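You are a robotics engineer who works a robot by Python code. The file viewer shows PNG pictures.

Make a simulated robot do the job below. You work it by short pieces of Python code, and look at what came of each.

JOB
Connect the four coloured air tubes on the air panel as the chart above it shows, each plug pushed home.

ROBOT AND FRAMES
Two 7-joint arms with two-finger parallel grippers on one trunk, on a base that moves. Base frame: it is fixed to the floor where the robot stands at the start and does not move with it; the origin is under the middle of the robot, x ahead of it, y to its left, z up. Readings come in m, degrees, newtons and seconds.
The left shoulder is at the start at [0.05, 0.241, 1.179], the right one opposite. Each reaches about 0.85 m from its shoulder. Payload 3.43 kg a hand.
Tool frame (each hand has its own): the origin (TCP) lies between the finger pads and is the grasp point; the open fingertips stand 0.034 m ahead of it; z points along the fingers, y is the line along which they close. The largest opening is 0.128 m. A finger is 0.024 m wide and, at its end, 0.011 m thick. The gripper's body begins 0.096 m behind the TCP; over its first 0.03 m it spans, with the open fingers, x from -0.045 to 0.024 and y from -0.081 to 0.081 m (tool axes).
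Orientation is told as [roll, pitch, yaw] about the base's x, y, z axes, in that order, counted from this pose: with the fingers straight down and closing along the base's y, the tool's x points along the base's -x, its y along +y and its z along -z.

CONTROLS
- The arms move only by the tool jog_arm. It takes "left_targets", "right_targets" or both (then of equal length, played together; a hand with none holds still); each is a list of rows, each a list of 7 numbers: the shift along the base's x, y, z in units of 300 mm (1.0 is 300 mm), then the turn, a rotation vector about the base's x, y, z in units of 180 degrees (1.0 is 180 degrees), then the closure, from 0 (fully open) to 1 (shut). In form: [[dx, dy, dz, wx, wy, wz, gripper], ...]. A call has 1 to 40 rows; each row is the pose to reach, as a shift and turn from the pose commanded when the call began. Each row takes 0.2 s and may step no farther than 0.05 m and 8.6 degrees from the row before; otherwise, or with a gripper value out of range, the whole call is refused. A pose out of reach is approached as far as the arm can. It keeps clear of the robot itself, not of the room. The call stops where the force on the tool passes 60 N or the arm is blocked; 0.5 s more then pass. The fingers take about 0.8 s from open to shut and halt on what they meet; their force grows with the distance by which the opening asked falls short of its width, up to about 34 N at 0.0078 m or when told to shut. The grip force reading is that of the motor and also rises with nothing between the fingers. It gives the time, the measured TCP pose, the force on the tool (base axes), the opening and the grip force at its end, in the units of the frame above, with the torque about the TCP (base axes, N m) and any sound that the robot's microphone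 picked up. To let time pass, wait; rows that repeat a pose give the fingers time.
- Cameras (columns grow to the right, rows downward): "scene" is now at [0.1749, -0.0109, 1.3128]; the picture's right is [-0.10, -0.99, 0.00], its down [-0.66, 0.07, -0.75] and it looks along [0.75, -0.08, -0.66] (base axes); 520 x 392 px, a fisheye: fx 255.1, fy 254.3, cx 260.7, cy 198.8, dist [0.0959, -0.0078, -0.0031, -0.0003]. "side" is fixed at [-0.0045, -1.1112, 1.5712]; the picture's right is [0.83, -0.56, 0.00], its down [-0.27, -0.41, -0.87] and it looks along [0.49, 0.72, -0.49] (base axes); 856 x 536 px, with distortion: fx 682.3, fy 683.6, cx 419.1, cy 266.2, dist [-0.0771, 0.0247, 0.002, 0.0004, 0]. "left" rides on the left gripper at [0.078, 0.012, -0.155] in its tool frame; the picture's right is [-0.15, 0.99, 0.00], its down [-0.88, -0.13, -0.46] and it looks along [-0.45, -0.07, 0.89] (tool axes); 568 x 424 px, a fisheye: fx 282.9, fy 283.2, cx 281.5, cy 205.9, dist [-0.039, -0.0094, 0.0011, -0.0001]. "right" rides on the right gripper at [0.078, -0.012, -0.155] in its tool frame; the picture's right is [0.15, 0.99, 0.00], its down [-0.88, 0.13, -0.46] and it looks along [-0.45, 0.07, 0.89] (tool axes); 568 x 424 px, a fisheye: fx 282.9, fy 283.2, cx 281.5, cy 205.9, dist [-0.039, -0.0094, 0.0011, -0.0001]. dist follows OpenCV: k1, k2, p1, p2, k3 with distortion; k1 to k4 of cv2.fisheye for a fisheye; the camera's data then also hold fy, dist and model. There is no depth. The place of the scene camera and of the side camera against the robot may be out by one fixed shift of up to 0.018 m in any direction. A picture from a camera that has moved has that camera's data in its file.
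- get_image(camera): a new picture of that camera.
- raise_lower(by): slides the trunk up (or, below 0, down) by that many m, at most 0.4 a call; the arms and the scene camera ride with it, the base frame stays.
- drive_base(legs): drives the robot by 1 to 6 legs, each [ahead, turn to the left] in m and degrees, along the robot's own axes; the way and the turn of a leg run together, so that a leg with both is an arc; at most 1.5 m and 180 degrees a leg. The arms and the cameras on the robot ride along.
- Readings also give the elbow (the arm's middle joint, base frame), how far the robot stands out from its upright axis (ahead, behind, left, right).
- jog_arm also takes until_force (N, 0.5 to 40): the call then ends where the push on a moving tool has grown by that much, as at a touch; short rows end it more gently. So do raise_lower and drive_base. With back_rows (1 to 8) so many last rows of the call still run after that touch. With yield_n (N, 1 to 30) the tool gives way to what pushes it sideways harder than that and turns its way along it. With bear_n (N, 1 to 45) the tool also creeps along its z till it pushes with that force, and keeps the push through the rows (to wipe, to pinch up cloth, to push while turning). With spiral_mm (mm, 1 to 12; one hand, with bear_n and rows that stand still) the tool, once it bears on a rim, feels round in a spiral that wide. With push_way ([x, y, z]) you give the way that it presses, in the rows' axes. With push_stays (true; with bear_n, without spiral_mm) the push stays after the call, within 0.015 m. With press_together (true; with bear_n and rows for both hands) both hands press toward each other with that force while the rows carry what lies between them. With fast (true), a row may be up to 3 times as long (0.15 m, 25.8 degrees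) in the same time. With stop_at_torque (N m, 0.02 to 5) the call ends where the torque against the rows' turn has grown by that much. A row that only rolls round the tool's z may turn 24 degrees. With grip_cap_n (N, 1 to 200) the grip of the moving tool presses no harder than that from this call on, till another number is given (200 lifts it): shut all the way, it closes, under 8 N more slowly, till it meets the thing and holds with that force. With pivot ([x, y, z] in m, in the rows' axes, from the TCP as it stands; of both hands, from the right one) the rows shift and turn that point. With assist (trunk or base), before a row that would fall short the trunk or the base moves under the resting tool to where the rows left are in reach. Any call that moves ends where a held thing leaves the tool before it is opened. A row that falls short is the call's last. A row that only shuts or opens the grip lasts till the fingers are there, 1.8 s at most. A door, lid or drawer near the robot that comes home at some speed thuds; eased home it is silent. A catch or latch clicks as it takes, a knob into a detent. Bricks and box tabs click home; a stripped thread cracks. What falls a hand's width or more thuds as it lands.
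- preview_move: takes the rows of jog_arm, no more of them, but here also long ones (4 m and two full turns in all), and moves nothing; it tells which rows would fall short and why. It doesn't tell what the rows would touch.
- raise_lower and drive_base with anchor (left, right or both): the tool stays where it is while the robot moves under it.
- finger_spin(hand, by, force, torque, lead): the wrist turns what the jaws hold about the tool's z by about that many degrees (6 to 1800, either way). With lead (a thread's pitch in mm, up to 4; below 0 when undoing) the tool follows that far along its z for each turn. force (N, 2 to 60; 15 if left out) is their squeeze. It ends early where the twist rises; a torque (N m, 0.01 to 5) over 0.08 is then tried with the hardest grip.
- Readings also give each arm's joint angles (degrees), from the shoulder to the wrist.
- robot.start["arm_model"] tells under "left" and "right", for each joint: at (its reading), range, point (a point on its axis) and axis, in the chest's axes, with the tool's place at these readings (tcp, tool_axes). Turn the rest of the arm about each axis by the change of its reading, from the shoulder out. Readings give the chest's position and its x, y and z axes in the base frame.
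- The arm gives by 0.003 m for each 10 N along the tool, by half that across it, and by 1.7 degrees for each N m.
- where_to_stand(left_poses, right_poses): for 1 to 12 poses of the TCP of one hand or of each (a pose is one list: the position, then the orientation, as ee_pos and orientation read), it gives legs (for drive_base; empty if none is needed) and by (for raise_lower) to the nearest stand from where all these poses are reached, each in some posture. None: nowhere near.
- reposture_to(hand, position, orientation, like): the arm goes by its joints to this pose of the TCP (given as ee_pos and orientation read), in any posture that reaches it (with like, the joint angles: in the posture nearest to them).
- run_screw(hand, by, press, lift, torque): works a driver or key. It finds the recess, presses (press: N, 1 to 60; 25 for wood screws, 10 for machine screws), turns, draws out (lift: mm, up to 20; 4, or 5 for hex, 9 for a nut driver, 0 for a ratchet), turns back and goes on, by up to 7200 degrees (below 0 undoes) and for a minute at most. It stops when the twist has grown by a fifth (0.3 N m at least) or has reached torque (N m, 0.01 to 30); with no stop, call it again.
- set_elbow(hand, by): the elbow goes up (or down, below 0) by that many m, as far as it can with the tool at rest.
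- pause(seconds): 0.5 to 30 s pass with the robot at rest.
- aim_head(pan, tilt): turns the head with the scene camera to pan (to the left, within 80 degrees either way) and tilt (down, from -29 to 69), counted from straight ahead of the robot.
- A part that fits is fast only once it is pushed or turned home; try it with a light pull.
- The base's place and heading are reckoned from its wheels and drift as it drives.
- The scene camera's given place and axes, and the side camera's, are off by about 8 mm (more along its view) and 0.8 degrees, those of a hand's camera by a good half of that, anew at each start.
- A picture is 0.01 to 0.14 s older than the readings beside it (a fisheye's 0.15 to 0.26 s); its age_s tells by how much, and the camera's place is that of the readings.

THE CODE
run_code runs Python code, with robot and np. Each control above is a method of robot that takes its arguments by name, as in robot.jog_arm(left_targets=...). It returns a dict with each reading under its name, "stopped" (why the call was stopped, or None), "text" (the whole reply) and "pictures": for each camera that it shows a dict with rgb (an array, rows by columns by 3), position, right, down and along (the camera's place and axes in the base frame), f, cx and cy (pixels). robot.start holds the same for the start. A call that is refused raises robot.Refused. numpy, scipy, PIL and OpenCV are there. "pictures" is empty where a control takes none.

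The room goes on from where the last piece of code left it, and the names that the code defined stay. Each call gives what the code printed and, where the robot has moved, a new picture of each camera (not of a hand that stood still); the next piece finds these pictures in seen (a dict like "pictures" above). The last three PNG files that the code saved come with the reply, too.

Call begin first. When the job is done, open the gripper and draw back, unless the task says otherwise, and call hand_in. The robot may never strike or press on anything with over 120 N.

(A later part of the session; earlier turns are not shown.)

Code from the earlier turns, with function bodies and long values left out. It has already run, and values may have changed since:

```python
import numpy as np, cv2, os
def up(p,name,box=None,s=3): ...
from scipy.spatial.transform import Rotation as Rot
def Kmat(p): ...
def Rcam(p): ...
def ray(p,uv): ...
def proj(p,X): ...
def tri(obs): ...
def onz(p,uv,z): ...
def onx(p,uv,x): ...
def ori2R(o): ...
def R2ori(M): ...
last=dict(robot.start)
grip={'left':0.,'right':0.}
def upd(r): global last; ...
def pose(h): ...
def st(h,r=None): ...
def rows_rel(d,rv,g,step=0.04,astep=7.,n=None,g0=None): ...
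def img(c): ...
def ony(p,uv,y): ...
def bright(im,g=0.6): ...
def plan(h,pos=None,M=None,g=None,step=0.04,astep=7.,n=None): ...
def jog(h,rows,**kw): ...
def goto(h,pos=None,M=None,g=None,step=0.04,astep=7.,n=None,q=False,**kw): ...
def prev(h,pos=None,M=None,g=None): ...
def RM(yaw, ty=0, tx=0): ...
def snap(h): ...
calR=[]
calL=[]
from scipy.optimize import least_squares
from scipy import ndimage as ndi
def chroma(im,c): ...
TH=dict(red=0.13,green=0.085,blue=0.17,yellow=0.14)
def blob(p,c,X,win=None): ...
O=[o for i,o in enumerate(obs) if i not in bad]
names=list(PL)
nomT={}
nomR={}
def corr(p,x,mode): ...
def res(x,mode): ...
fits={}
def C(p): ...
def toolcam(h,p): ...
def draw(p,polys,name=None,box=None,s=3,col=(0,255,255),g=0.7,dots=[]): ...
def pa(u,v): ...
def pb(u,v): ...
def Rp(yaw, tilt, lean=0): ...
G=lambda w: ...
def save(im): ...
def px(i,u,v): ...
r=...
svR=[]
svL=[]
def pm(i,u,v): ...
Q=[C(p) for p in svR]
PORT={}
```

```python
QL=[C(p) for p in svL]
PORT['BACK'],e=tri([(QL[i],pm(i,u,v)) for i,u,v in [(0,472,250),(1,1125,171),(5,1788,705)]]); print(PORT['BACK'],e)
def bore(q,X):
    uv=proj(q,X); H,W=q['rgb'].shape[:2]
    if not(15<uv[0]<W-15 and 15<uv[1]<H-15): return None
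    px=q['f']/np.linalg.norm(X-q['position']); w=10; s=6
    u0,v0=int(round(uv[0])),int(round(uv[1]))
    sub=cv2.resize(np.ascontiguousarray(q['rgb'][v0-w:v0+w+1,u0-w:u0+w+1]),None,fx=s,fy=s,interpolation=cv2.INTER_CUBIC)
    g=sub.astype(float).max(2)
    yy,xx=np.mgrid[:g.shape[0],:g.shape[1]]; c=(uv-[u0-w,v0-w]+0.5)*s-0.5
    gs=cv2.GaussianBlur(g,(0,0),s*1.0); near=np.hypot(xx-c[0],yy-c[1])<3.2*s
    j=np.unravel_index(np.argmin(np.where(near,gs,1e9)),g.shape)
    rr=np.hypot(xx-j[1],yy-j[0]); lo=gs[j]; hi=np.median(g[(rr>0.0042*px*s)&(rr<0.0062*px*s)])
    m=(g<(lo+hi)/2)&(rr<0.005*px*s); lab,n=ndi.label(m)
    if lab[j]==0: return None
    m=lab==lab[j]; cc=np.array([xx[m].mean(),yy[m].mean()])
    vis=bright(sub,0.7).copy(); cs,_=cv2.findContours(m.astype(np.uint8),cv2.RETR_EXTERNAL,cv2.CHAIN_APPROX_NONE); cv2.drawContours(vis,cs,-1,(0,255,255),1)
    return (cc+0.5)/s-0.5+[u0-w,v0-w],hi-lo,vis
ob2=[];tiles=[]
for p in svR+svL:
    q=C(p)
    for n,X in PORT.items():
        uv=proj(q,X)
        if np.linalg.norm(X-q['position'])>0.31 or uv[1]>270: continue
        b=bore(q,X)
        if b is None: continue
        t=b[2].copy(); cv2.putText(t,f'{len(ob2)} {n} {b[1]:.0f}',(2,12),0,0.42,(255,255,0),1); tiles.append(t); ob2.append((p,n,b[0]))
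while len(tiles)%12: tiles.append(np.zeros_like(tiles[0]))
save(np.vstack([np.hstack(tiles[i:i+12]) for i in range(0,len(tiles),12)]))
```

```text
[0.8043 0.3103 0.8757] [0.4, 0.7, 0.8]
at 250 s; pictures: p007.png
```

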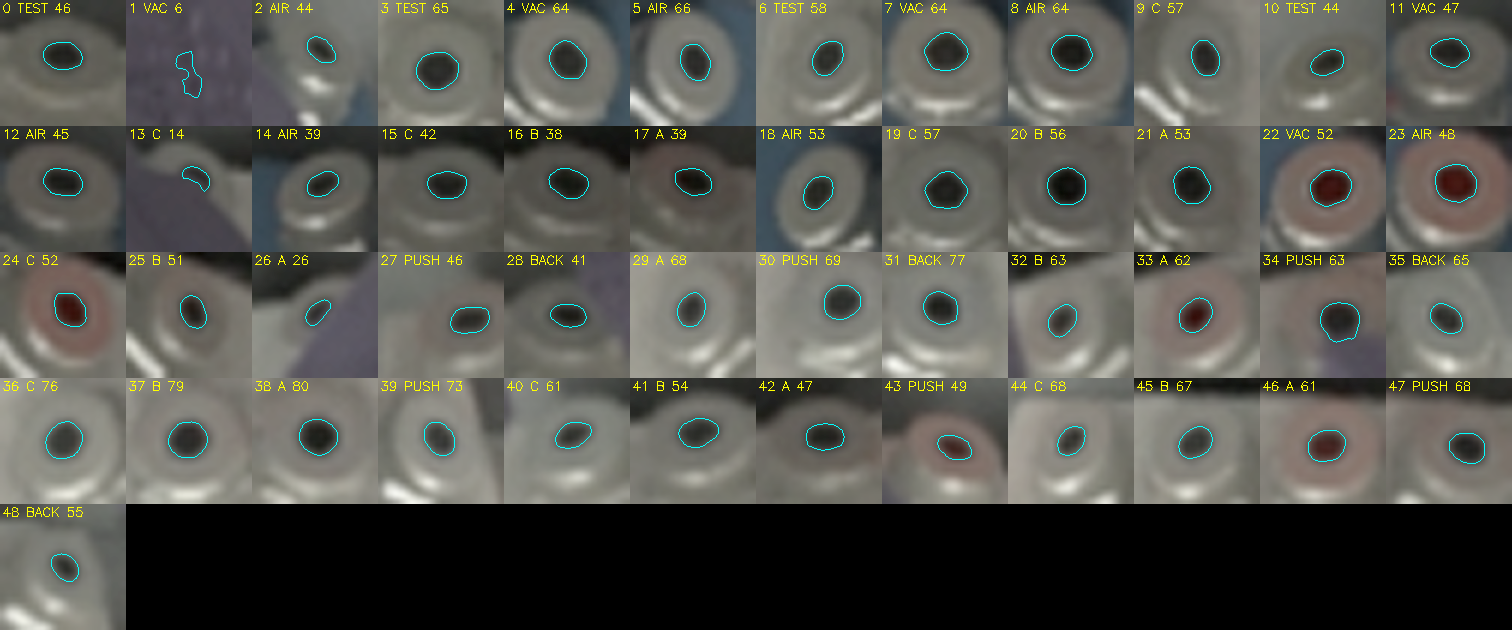

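```python
O2=[o for i,o in enumerate(ob2) if i not in(1,13,26,34)]
pn=list(PORT)
allv=calR+calL+svR+svL; vid={id(p):i for i,p in enumerate(allv)}
for h in('right','left'):
    cs=[c for c in allv if c['h']==h]
    a=np.array([c['tR'].T@(c['position']-c['tp']) for c in cs]); print(h,a.mean(0),a.std(0))
nv=len(allv)
def vcam(p,x):
    q=corr(p,x[:6] if p['h']=='right' else x[6:12],'avg'); j=54+6*vid[id(p)]
    dR=Rot.from_rotvec(x[j+3:j+6]).as_matrix()
    q['position']=q['position']+x[j:j+3]
    q['right'],q['down'],q['along']=(dR@Rcam(q)).T
    return q
def res2(x):
    out=[];cams={id(p):vcam(p,x) for p in allv}
    for p,n,uv,a in O:
        i=names.index(n); out+=list((proj(cams[id(p)],x[12+3*i:15+3*i])-uv)/0.45)
    for p,n,uv in O2:
        i=pn.index(n); out+=list((proj(cams[id(p)],x[30+3*i:33+3*i])-uv)/0.2)
    out+=list(x[[0,1,2,6,7,8]]/0.004)+list(x[[3,4,5,9,10,11]]/0.008)
    zs=x[14:30:3]; out+=list((zs-zs.mean())/0.0005)
    zp=x[32:54:3]; out+=list((zp-zp.mean())/0.0002)
    out+=list((x[54:].reshape(-1,6)/[.0006,.0006,.0006,.0012,.0012,.0012]).ravel())
    return np.array(out)
x0=np.r_[fits['avg'].x,np.concatenate([PORT[n] for n in pn]),np.zeros(6*nv)]
s=least_squares(res2,x0,x_scale=0.001,loss='soft_l1',max_nfev=12)
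sd=np.sqrt(np.diag(np.linalg.inv(s.jac.T@s.jac)))
print('rms',np.sqrt(np.mean(s.fun[:2*len(O)]**2))*.45,np.sqrt(np.mean(s.fun[2*len(O):2*len(O)+2*len(O2)]**2))*.2, s.x[54:].reshape(-1,6).std(0))
print(' R',s.x[:3]*1000,np.degrees(s.x[3:6]),' L',s.x[6:9]*1000,np.degrees(s.x[9:12]),sd[:12]*1000); print(s.x[12:30].reshape(-1,3))
PP=s.x[30:54].reshape(-1,3)
for n,X,e in zip(pn,PP,sd[30:54].reshape(-1,3)): print(n,X,e*1000)
c=np.polyfit(PP[:,1],PP[:,0],1); print(np.degrees(np.arctan(c[0])),(PP[:,0]-np.polyval(c,PP[:,1]))*1000,np.linalg.norm(np.diff(PP,axis=0),axis=1))
```

```text
right [ 0.0771 -0.0115 -0.1562] [0.0006 0.0007 0.001 ]
left [ 0.0772  0.0113 -0.1545] [0.0008 0.001  0.0008]
rms 0.26307008367213935 0.11740627303465251 [0.0003 0.0003 0.0004 0.0001 0.0001 0.0001]
 R [-3.2756  0.8881 -4.9675] [0.214  0.0723 0.2884]  L [-0.2135  5.651  -6.0131] [ 0.3031 -0.1317 -0.3417] [0.6195 0.9426 0.7174 2.6081 1.7842 1.2768 0.7281 0.9017 0.775  2.3035 1.8848 1.3268]
[[ 0.6654 -0.2022  0.8312]
 [ 0.7439  0.2883  0.8309]
 [ 0.548   0.0075  0.8314]
 [ 0.587   0.5039  0.831 ]
 [ 0.4827 -0.0213  0.8313]
 [ 0.4384 -0.5169  0.8312]]
TEST [ 0.7575 -0.3134  0.8757] [0.8277 0.6403 0.7272]
VAC [ 0.7668 -0.1898  0.8755] [0.7257 0.4785 0.7083]
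AIR [ 0.7706 -0.1379  0.8756] [0.6486 0.4399 0.7057]
C [ 0.7796 -0.0195  0.8754] [0.5892 0.4243 0.7006]
B [0.7839 0.0354 0.8753] [0.6015 0.4272 0.7046]
A [0.7877 0.0902 0.8755] [0.5958 0.4389 0.7055]
PUSH [0.7955 0.2    0.8756] [0.6841 0.5122 0.7049]
BACK [0.804  0.3094 0.8754] [0.8287 0.6924 0.7179]
4.259439993125487 [-0.1333  0.0137 -0.0351  0.1331  0.2938  0.0357 -0.3679  0.0599] [0.124  0.052  0.1188 0.055  0.055  0.11   0.1098]
at 250 s; pictures: none, as the robot has not moved
```

```python
CAL={'right':s.x[:6].copy(),'left':s.x[6:12].copy()}
TC={'right':toolcam('right',calR[0]),'left':toolcam('left',calL[0])}
YAW=-4.26; AX=np.array([np.cos(np.radians(YAW)),np.sin(np.radians(YAW)),0]); LAT=np.array([-AX[1],AX[0],0]); UP=np.array([0,0,1.])
for n,X in zip(pn,PP): PORT[n]=np.array([np.polyval(c,X[1]),X[1],0.8755])
ZT=0.8205; ZP=0.8285
def ortho(q,cen,yaw,z,half=(0.05,0.025),res=0.0001,g=0.7):
    a=np.array([np.cos(np.radians(yaw)),np.sin(np.radians(yaw)),0]); l=np.array([-a[1],a[0],0])
    us=np.arange(-half[0],half[0],res); vs=np.arange(half[1],-half[1],-res)
    U,V=np.meshgrid(us,vs); X=np.array([cen[0],cen[1],z])+U[...,None]*a+V[...,None]*l
    uv=proj(q,X.reshape(-1,3)).reshape(U.shape+(2,)).astype(np.float32)
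    return cv2.remap(q['rgb'],uv[...,0],uv[...,1],cv2.INTER_CUBIC),U,V
def grid(im,half=(0.05,0.025),res=0.0001):
    im=bright(im,0.75).copy()
    for u in np.arange(-half[0],half[0],0.005):
        x=int(round((u+half[0])/res)); cv2.line(im,(x,0),(x,20 if round(u*1000)%10 else 40),(255,255,0),1)
        if round(u*1000)%10==0: cv2.putText(im,f'{u*1000:.0f}',(x+2,55),0,0.45,(255,255,0),1)
    for v in np.arange(-half[1],half[1],0.005):
        y=int(round((half[1]-v)/res)); cv2.line(im,(0,y),(20,y),(255,255,0),1)
    cx,cy=im.shape[1]//2,im.shape[0]//2
    cv2.line(im,(0,cy),(im.shape[1],cy),(0,255,255),1); cv2.line(im,(cx,0),(cx,im.shape[0]),(0,255,255),1)
    return im
def findplug(q,col,cen,yaw,z=None):
    z=ZP+0.001 if z is None else z
    cen=np.array([cen[0],cen[1],z])
    for it in range(3):
        im,U,V=ortho(q,cen,yaw,z,half=(0.04,0.03),res=0.00025)
        m=ndi.binary_fill_holes(chroma(im,col)>TH[col]).astype(np.uint8)
        m=cv2.morphologyEx(m,cv2.MORPH_OPEN,cv2.getStructuringElement(cv2.MORPH_ELLIPSE,(43,43)))
        n,lab,stt,_=cv2.connectedComponentsWithStats(m)
        if n<2: return None
        m=lab==1+np.argmax(stt[1:,4]); pts=np.c_[U[m],V[m]]; mu=pts.mean(0)
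        w,vv=np.linalg.eigh(np.cov(pts.T)); d=vv[:,1]*np.sign(vv[0,1])
        a=np.array([np.cos(np.radians(yaw)),np.sin(np.radians(yaw)),0]); l=np.array([-a[1],a[0],0])
        cen=cen+mu[0]*a+mu[1]*l; yaw=yaw+np.degrees(np.arctan2(d[1],d[0]))
    return cen,yaw,np.sqrt(12*w[::-1])
goto('right',[0.665,-0.22,0.93],Rp(-95,5),g=G(0.05),step=0.03,astep=6); print(last['right_joint angles'])
p=snap('right'); q=C(p); f=findplug(q,'red',[0.665,-0.202],-95); print(f,q['position'])
q2=C(svR[3]); f2=findplug(q2,'red',[0.665,-0.202],-95); print(f2,q2['position'])
save(np.vstack([grid(ortho(q,f[0],f[1],ZP)[0]),grid(ortho(q2,f[0],f[1],ZP)[0])]))
```

```text
right t 253.3 pos [0.6661, -0.2212, 0.9305] ori [-0.5, -4.9, -95.1] F [-0.8, -0.2, 0.3] T [0.03, 0.03, -0.01] w 0.0497 gf 0.1 stop None
[104.4, 31.9, -114.9, 89.6, 100.4, -77.8, 145.8]
(array([ 0.6685, -0.204 ,  0.8295]), np.float64(-99.6710357016133), array([0.0241, 0.0154])) [ 0.6605 -0.1283  1.0836]
(array([ 0.6681, -0.2021,  0.8295]), np.float64(-98.8356659721447), array([0.0238, 0.0164])) [ 0.5937 -0.1555  1.0564]
at 254 s; pictures: scene, right, side, p008.png
```

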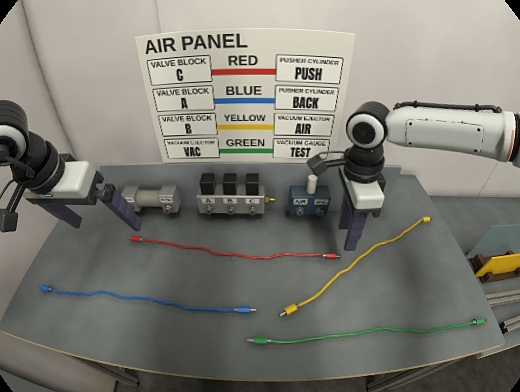

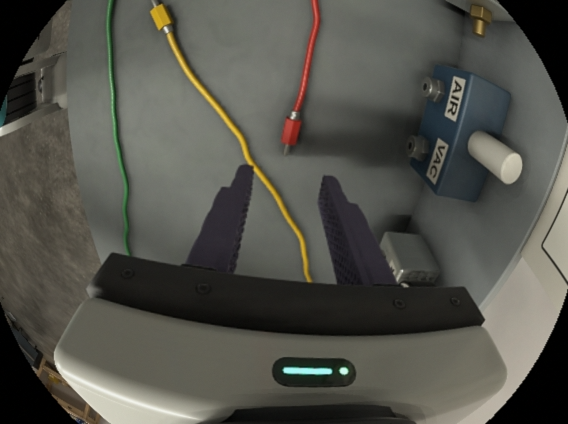

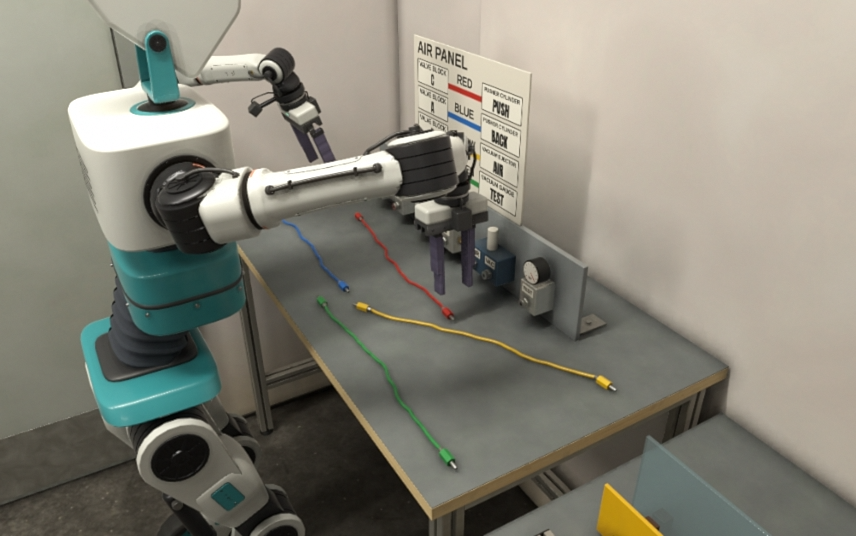

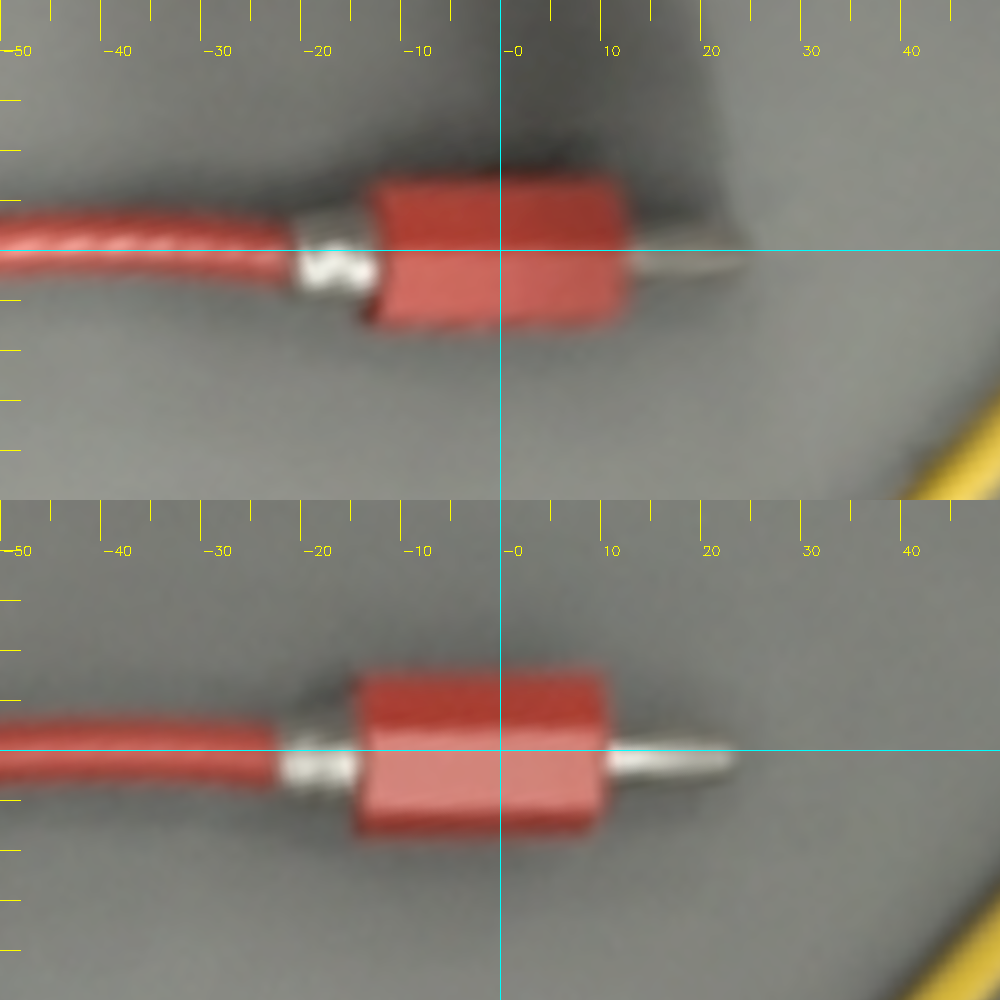

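```python
TILT=12
def dirv(yaw): return np.array([np.cos(np.radians(yaw)),np.sin(np.radians(yaw)),0])
def rel(h,d,rv=(0,0,0),g=None,step=0.002,n=None,q=False,**kw):
    r=jog(h,rows_rel(d,rv,grip[h] if g is None else g,step=step,astep=3,n=n),**kw)
    if not q: st(h,r)
    return r
def truepose(p):
    # tool pose from both the TCP reading and the camera's pose
    h=p['h']; Rt=Rot.from_matrix([Rcam(p)@nomR[h].T,p['tR']]).mean().as_matrix()
    return (p['tp']+p['position']-Rt@nomT[h])/2,Rt
HELD={}
def pregrasp(h,col,cen,yaw,w=0.036,tilt=None):
    tilt=TILT if tilt is None else tilt
    M=Rp(yaw,tilt); off=0.0025+0.0283*np.tan(np.radians(tilt))
    t=np.array(cen)-off*dirv(yaw); t[2]=0.885
    goto(h,t,M,g=G(w),step=0.012,astep=4)
    p=snap(h); q=C(p); f=findplug(q,col,cen,yaw); print('plug',f)
    cen2,yaw2=f[0],f[1]
    assert np.linalg.norm((cen2-cen)[:2])<0.008 and abs(yaw2-yaw)<12 and f[2][0]>0.019
    M=Rp(yaw2,tilt); t=cen2-off*dirv(yaw2); t[2]=0.864
    tp,tR=truepose(p)
    r=rel(h,t-tp,Rot.from_matrix(M@tR.T).as_rotvec(),step=0.004,until_force=4)
    assert not r['stopped']
    r=rel(h,[0,0,-0.012],step=0.0007,until_force=2.5)
    p=snap(h); print('touch z',truepose(p)[0],last[h+'_ft_force'])
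    return p,cen2,yaw2
def close(h):
    g0=grip[h]
    r=jog(h,[[0,0,0.0006/0.3,0,0,0,g] for g in list(np.linspace(g0,G(0.010),7))+[1,1,1]]); st(h,r)
    return snap(h)
def inhand(p,s=5): return draw(C(p),[],None,(225,125,355,275) if p['h']=='right' else (215,125,345,275),s)
p1,cen,yw=pregrasp('right','red',[0.6682,-0.2027,0.829],-99.3)
p2=close('right')
save(np.hstack([inhand(p1),inhand(p2)]))
```

```text
right t 255.2 pos [0.6681, -0.191, 0.8814] ori [0.0, -11.9, -99.3] F [0.6, 0.5, -0.2] T [-0.01, -0.01, 0.02] w 0.0358 gf 0.0 stop None
plug (array([ 0.6676, -0.2043,  0.8295]), np.float64(-98.52103302181774), array([0.0248, 0.0145]))
right t 257.1 pos [0.6681, -0.1969, 0.8676] ori [0.2, -12.0, -98.7] F [-0.1, -0.5, 0.3] T [0.0, -0.02, 0.01] w 0.0358 gf 0.0 stop None
right t 261.0 pos [0.6698, -0.1971, 0.8559] ori [0.2, -12.0, -98.7] F [0.0, 0.7, 1.5] T [-0.01, 0.01, -0.02] w 0.0358 gf 0.2 stop stopped in row 17 (right hand): the force on the tool changed by as much as was asked; the commanded pose now lies on the row's line, as far along as the tool got
touch z [ 0.6699 -0.1978  0.855 ] [0.3, 0.1, 0.6]
right t 264.4 pos [0.6693, -0.197, 0.8549] ori [0.2, -12.0, -98.7] F [0.5, 0.4, 0.8] T [-0.01, -0.04, 0.01] w 0.0145 gf 29.9 stop None
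at 265 s; pictures: scene, right, side, p009.png
```

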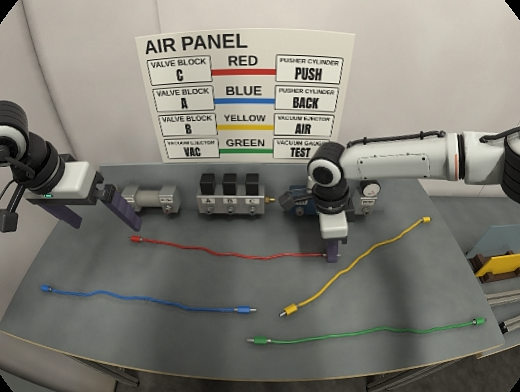

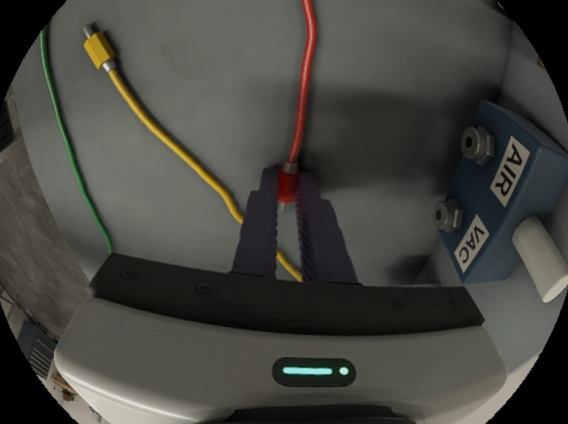

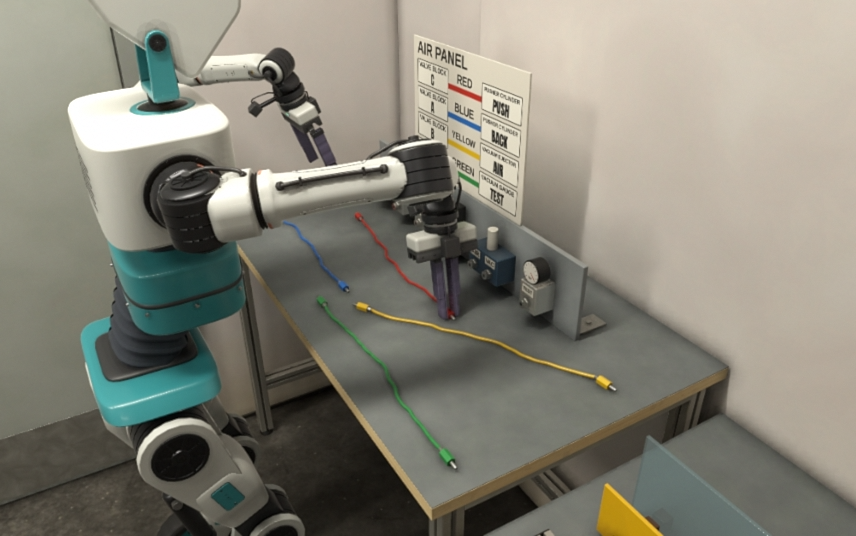

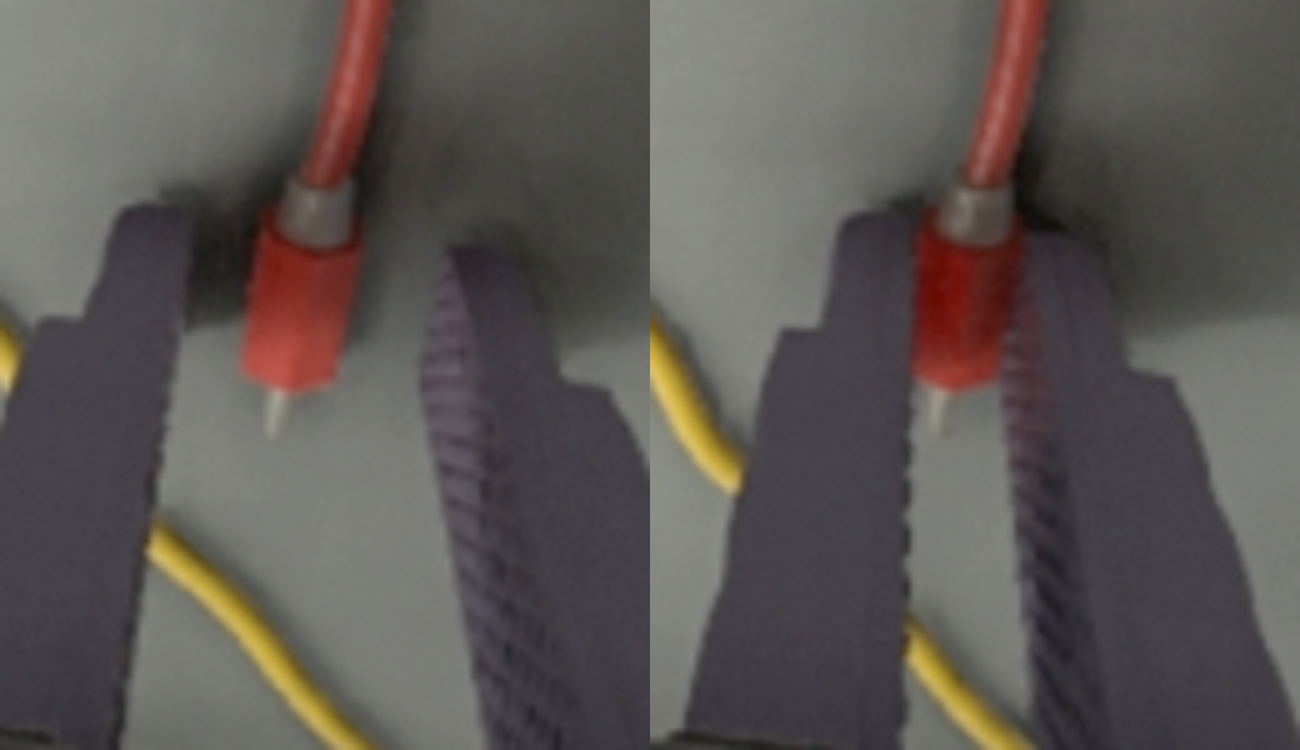

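```python
def plugpolys(cen,a,up_):
    l=np.cross(up_,a); P_=[]
    hexp=[0.00866*(np.cos(t)*up_+np.sin(t)*l) for t in np.radians(np.arange(0,361,60))]
    for s_ in(-0.012,0.012): P_.append([cen+s_*a+v for v in hexp])
    P_.append([cen-0.012*a+hexp[0],cen+0.012*a+hexp[0]])
    P_.append([cen+0.025*a+0.003*(np.cos(t)*up_+np.sin(t)*l) for t in np.linspace(0,2*np.pi,16)])
    P_.append([cen-0.020*a+0.004*(np.cos(t)*up_+np.sin(t)*l) for t in np.linspace(0,2*np.pi,16)])
    return P_
def tcam(p):
    q=dict(TC[p['h']]); q['rgb']=p['rgb']; return q
def setheld(h,p1,p2,col,tilt=None):
    tilt=np.radians(TILT if tilt is None else tilt)
    a=np.array([-np.cos(tilt),0,np.sin(tilt)]); u=np.array([-np.sin(tilt),0,-np.cos(tilt)])
    tp,tR=truepose(p1); f=findplug(C(p1),col,tp+tR@np.array([0,0,0.028]),np.degrees(np.arctan2(*(tR@a)[1::-1])))
    c=tR.T@(f[0]-tp); print('plug before closing, tool frame',c*1000,f[2])
    # height of the axis: 8.7 mm over the table, which the low finger corner touches
    hgt=-(0.034*np.cos(tilt)+0.012*np.sin(tilt))+0.0087-0.0004
    q=TC[h]; d=c-q['position']; c=q['position']+d*((hgt+0.0005)-q['position']@u)/(d@u); c[1]=0; c=c+u*(hgt-c@u)
    HELD[h]=dict(c=c,a=a,u=u,col=col); print('held centre',c*1000)
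def heldpic(p,s=5,extra=[]):
    h=p['h']; H=HELD[h]; q=tcam(p)
    return draw(q,plugpolys(H['c'],H['a'],H['u'])+extra,None,(225,125,355,275) if h=='right' else (215,125,345,275),s)
setheld('right',p1,p2,'red')
def target(h,port,gap,dl=0,dz=0,tilt=None):
    H=HELD[h]; B=np.stack([H['a'],np.cross(H['u'],H['a']),H['u']],1); M=np.stack([AX,LAT,UP],1)@B.T
    tip=PORT[port]-gap*AX+dl*LAT+dz*UP
    return tip-M@(H['c']+0.025*H['a']),M
t,M=target('right','C',0.025); print(t,R2ori(M))
goto('right',[0.668,-0.19,0.92],step=0.012)
goto('right',[0.69,-0.10,0.94],Rp(-50,12),step=0.012,astep=4); print(last['right_joint angles'])
goto('right',t+[-0.01,0,0.01],M,step=0.012,astep=4)
goto('right',t,M,step=0.005); print(last['right_joint angles'])
p3=snap('right')
save(np.hstack([heldpic(p2),heldpic(p3),inhand(p3)]))
```

```text
plug before closing, tool frame [-1.0878 -1.3861 26.3353] [0.0254 0.015 ]
held centre [-1.6593  0.     28.4179]
[ 0.7221 -0.0152  0.903 ] [  0.   -12.    -4.26]
right t 266.6 pos [0.6681, -0.19, 0.9222] ori [0.2, -12.0, -98.7] F [0.2, -0.3, 0.3] T [-0.01, 0.02, 0.0] w 0.0145 gf 30.2 stop None
right t 269.7 pos [0.6898, -0.1, 0.941] ori [-0.2, -12.3, -49.7] F [0.4, -1.6, -1.2] T [-0.05, -0.02, 0.01] w 0.0145 gf 30.0 stop None
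[103.5, 12.1, -111.7, 82.7, 94.7, -78.7, 115.0]
right t 272.6 pos [0.7114, -0.0156, 0.9124] ori [0.2, -11.8, -4.7] F [-0.8, 0.8, -0.5] T [0.01, 0.02, -0.02] w 0.0145 gf 29.9 stop None
right t 273.6 pos [0.7239, -0.0148, 0.9037] ori [0.0, -12.3, -4.1] F [-0.9, -0.5, -0.4] T [-0.01, -0.07, -0.02] w 0.0145 gf 30.2 stop None
[95.5, 2.9, -108.8, 70.9, 89.7, -69.9, 70.1]
at 274 s; pictures: scene, right, side, p010.png
```

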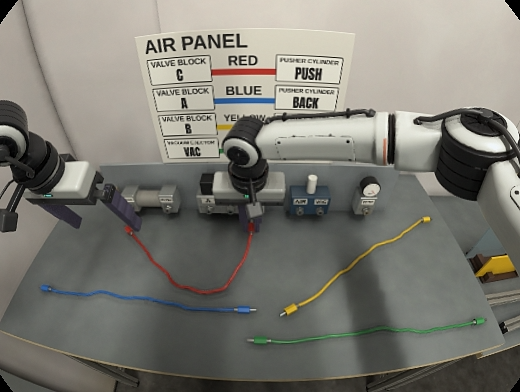

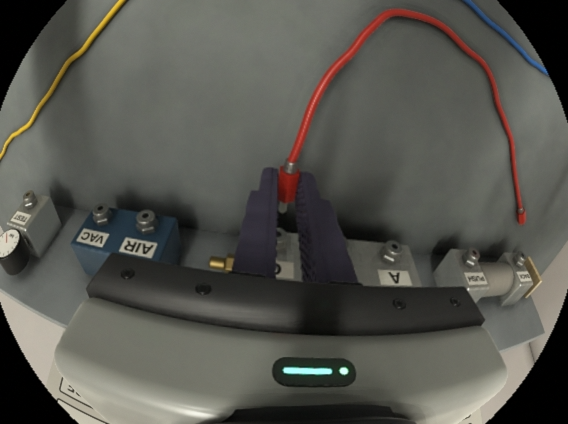

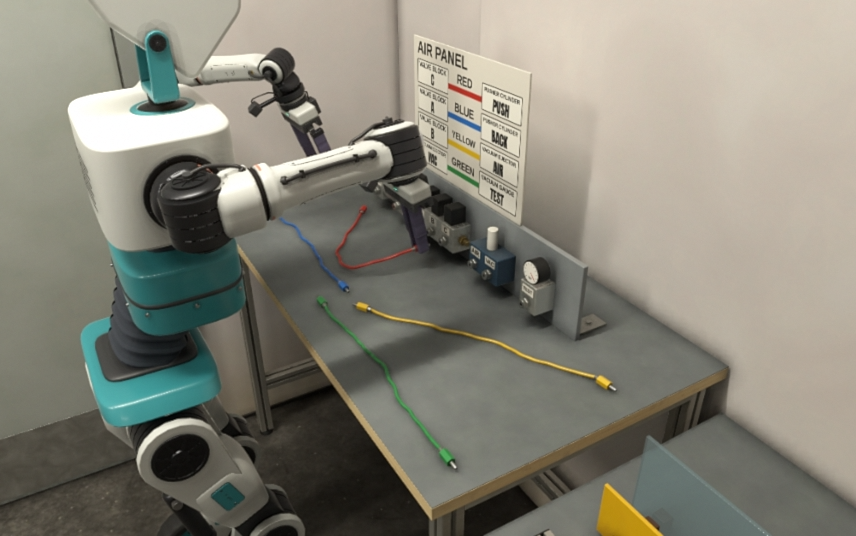

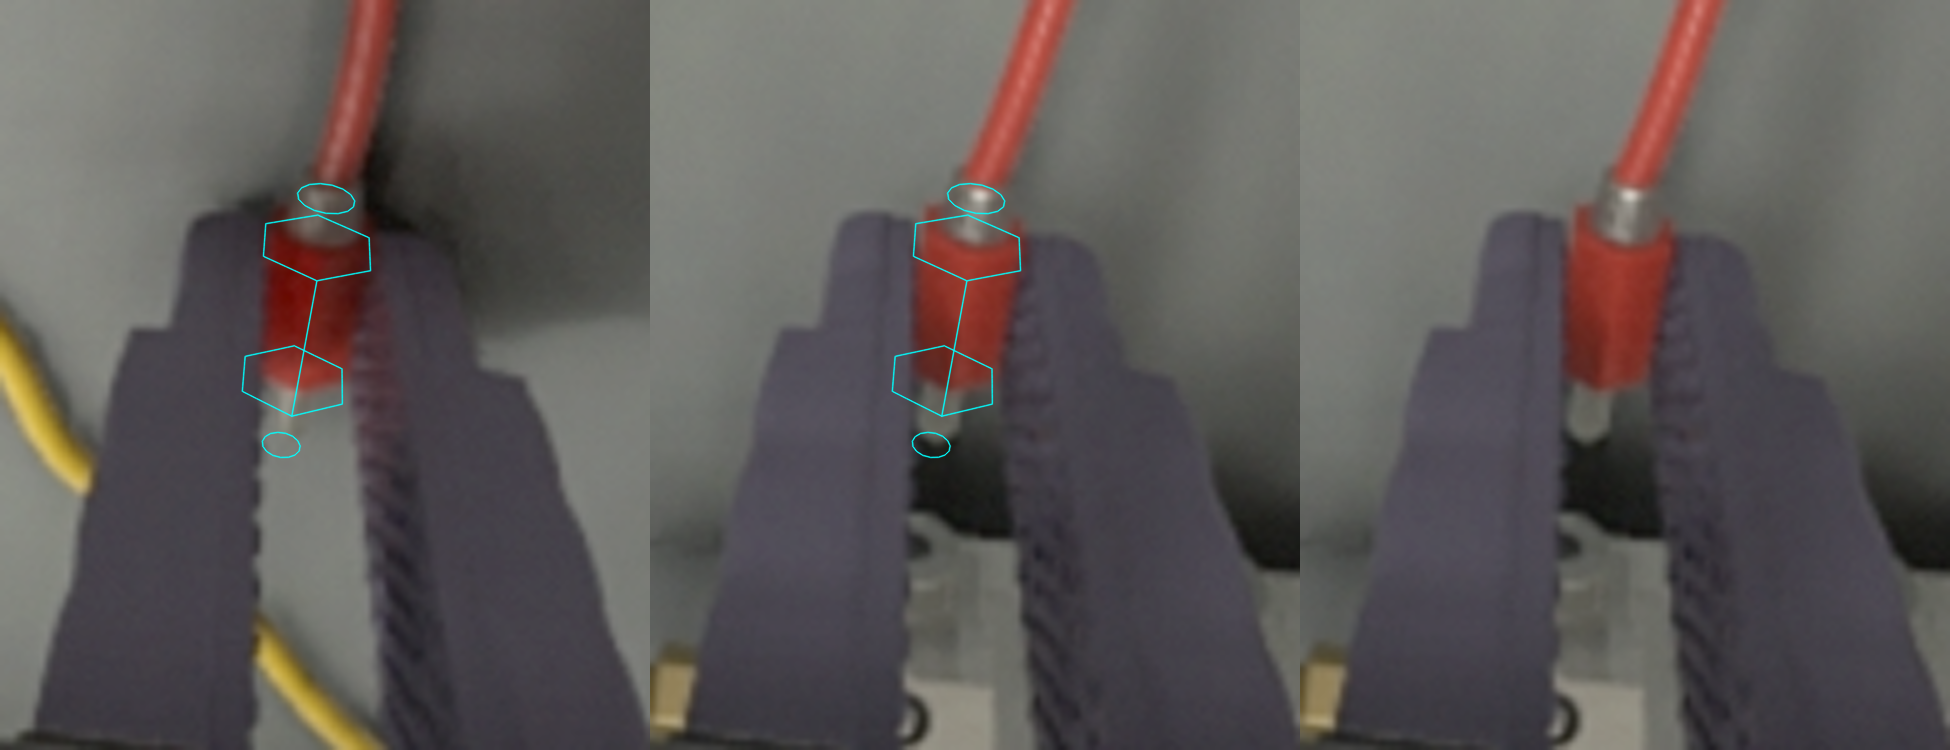

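```python
STEM=0.014
def fitfront(p):
    # slide the model along its axis so that the front edge of the coloured body fits
    h=p['h'];H=HELD[h];q=tcam(p);l=np.cross(H['u'],H['a']);out=[]
    for off in(-0.002,0.0,0.002):
        top=0.00866-abs(off)*0.577
        ss=np.arange(0.0,0.022,0.0001); X=H['c']+ss[:,None]*H['a']+top*H['u']+off*l
        uv=proj(q,X).astype(np.float32)
        col=cv2.remap(q['rgb'],uv[None,:,0].copy(),uv[None,:,1].copy(),cv2.INTER_CUBIC).astype(float)[0]
        r,g,b=col.T; ch={'red':r-(g+b)/2,'green':g-(r+b)/2,'blue':b-r,'yellow':(r+g)/2-b}[H['col']]
        hi=np.median(ch[20:60]);lo=np.median(ch[-25:]); i=np.where(ch>(hi+lo)/2)[0].max(); out.append(ss[i]-0.012)
    print('front shift mm',np.array(out)*1000); H['c']=H['c']+np.mean(out)*H['a']
fitfront(p3)
def plugpolys(cen,a,up_):
    l=np.cross(up_,a); P_=[]
    hexp=[0.00866*(np.cos(t)*up_+np.sin(t)*l) for t in np.radians(np.arange(0,361,60))]
    for s_ in(-0.012,0.012): P_.append([cen+s_*a+v for v in hexp])
    P_.append([cen+(0.012+STEM)*a+0.003*(np.cos(t)*up_+np.sin(t)*l) for t in np.linspace(0,2*np.pi,16)])
    P_.append([cen-0.020*a+0.004*(np.cos(t)*up_+np.sin(t)*l) for t in np.linspace(0,2*np.pi,16)])
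    return P_
def target(h,port,gap,dl=0,dz=0):
    H=HELD[h]; B=np.stack([H['a'],np.cross(H['u'],H['a']),H['u']],1); M=np.stack([AX,LAT,UP],1)@B.T
    tip=PORT[port]-gap*AX+dl*LAT+dz*UP
    return tip-M@(H['c']+(0.012+STEM)*H['a']),M
def servo(h,t,M,p=None,**kw):
    p=p or snap(h); tp,tR=truepose(p)
    return rel(h,t-tp,Rot.from_matrix(M@tR.T).as_rotvec(),step=0.004,**kw)
def tipstate(p,port):
    H=HELD[p['h']];tp,tR=truepose(p); d=tp+tR@(H['c']+(0.012+STEM)*H['a'])-PORT[port]
    return np.array([d@AX,d@LAT,d[2]])*1000
t,M=target('right','C',0.008); servo('right',t,M,p3)
p4=snap('right'); print(tipstate(p4,'C'))
prev('left',[0.69,0.15,0.91],Rp(-80,45))
goto('left',[0.66,0.20,0.98],Rp(-80,45),g=G(0.07),step=0.02,astep=5); print(last['left_joint angles'],last['left_elbow'],last['stands out'])
```

```text
front shift mm [-4.7 -4.9 -4.4]
right t 275.5 pos [0.7419, -0.0167, 0.902] ori [-0.4, -12.3, -4.2] F [-0.2, 0.2, -1.1] T [-0.02, -0.01, -0.01] w 0.0145 gf 29.9 stop None
[-8.1465 -0.1795 -0.7799]
left hand would fall short: row 7, 8, 9, 10, 11, 12 (row 7: joint 7 at its end (1 is at the shoulder); short by 0.013 m and 6.0 degrees; another posture of the arm reaches the last pose; with assist the robot looks for a place from which the rows are in reach)
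left t 279.4 pos [0.6506, 0.2331, 0.9981] ori [-4.7, -31.8, -37.6] F [-0.1, 1.3, 0.0] T [0.01, -0.01, 0.01] w 0.0699 gf 0.1 stop None
[79.8, 76.8, -76.3, 120.6, -90.3, 62.4, -172.1] [0.3437, 0.5301, 1.1759] [0.591, 0.28, 0.603, 0.297]
at 279 s; pictures: scene, right, left, side
```

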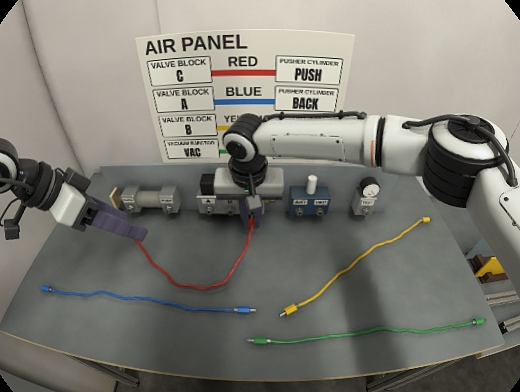

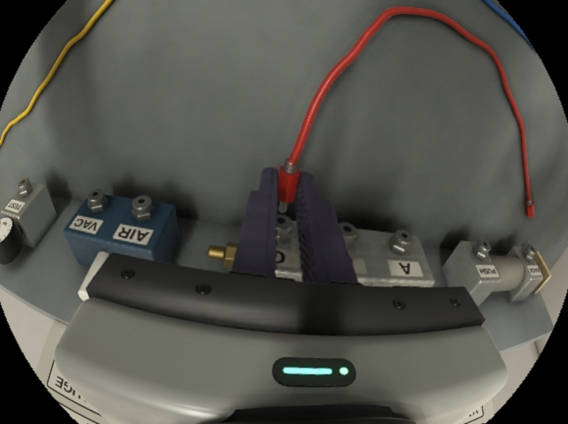

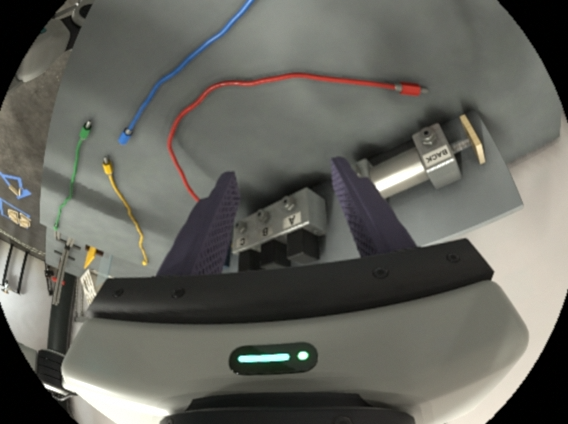

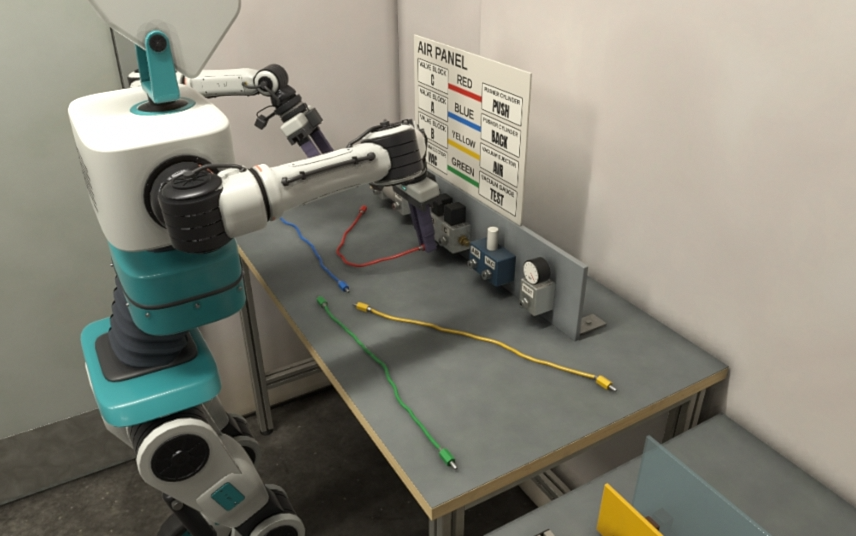

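```python
goto('left',[0.66,0.22,1.0],Rp(40,10),step=0.03,astep=6); print(last['left_joint angles'],last['left_elbow'],last['stands out'])
prev('left',[0.70,0.16,0.93],Rp(100,-55))
goto('left',[0.70,0.16,0.93],Rp(100,-55),step=0.02,astep=5); print(last['left_joint angles'],last['left_elbow'],last['stands out'])
```

```text
left t 282.7 pos [0.6588, 0.2195, 1.0016] ori [-0.3, -9.8, 40.0] F [-0.1, 1.0, 0.2] T [0.01, 0.02, 0.04] w 0.0699 gf 0.1 stop None
[88.8, 49.3, -79.7, 107.4, -97.8, 100.6, -80.2] [0.466, 0.4438, 1.1825] [0.591, 0.28, 0.529, 0.297]
every row is in reach
left t 286.8 pos [0.701, 0.16, 0.9296] ori [0.1, 54.8, 100.2] F [-0.3, -1.2, 0.7] T [-0.01, -0.04, -0.01] w 0.0699 gf 0.0 stop None
[54.9, 59.5, -63.3, 90.2, -57.8, 55.0, -67.5] [0.401, 0.4832, 1.0928] [0.591, 0.28, 0.567, 0.297]
at 287 s; pictures: scene, left, side
```

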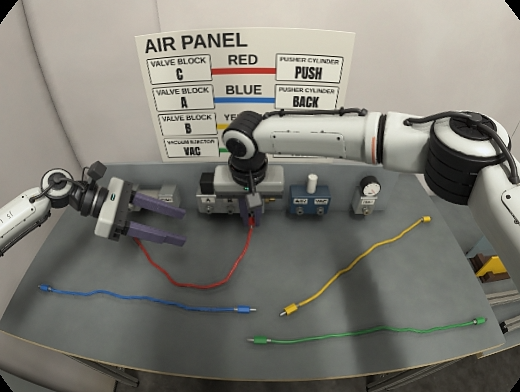

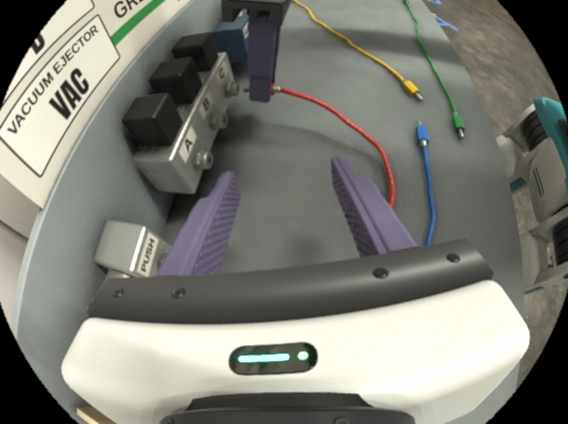

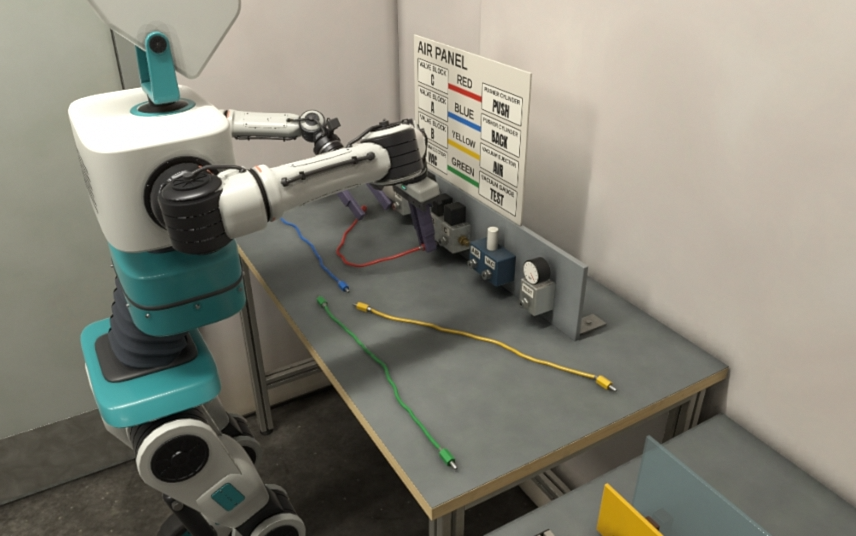

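```python
goto('left',[0.705,0.10,0.905],Rp(100,-58),step=0.012,astep=5,until_force=5)
pl=snap('left'); pr=snap('right')
def portpolys(X): return [[X+r*(np.cos(t)*UP+np.sin(t)*LAT) for t in np.linspace(0,2*np.pi,20)] for r in(0.003,0.0085)]
def worldheld(pr):
    H=HELD[pr['h']];tp,tR=truepose(pr); return tp+tR@H['c'],tR@H['a'],tR@H['u']
def fingpolys(pr,w=0.0145):
    tp,tR=truepose(pr); y=w/2+0.011
    return [[tp+tR@np.array(v) for v in [[0.012,s_*y,0],[0.012,s_*y,0.034],[-0.012,s_*y,0.034],[-0.012,s_*y,0]]] for s_ in(1,-1)]
def both(pr,po,port,s=9,ov=True):
    ims=[]
    for p in (pr,po):
        q=C(p); uv=proj(q,PORT[port]-0.015*AX); box=(uv[0]-40,uv[1]-40,uv[0]+40,uv[1]+40); box=[int(np.floor(b)) for b in box]
        if ov: ims.append(draw(q,plugpolys(*worldheld(pr))+portpolys(PORT[port]),None,box,s))
        ims.append(draw(q,[],None,box,s))
    return np.vstack([np.hstack(ims[:2]),np.hstack(ims[2:])]) if ov else np.hstack(ims)
save(both(pr,pl,'C')); print(tipstate(pr,'C'),HELD['right']['c'],proj(C(pl),PORT['C']-0.015*AX),proj(C(pr),PORT['C']-0.015*AX))
```

```text
left t 289.7 pos [0.7039, 0.0985, 0.9047] ori [0.5, 57.8, 100.3] F [-0.3, -0.2, 0.0] T [0.0, 0.01, 0.02] w 0.0699 gf 0.1 stop None
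[-8.8591 -0.2878 -0.9529] [0.0029 0.     0.0274] [237.9477 112.9817] [282.872  204.5502]
at 291 s; pictures: scene, left, side, p011.png
```

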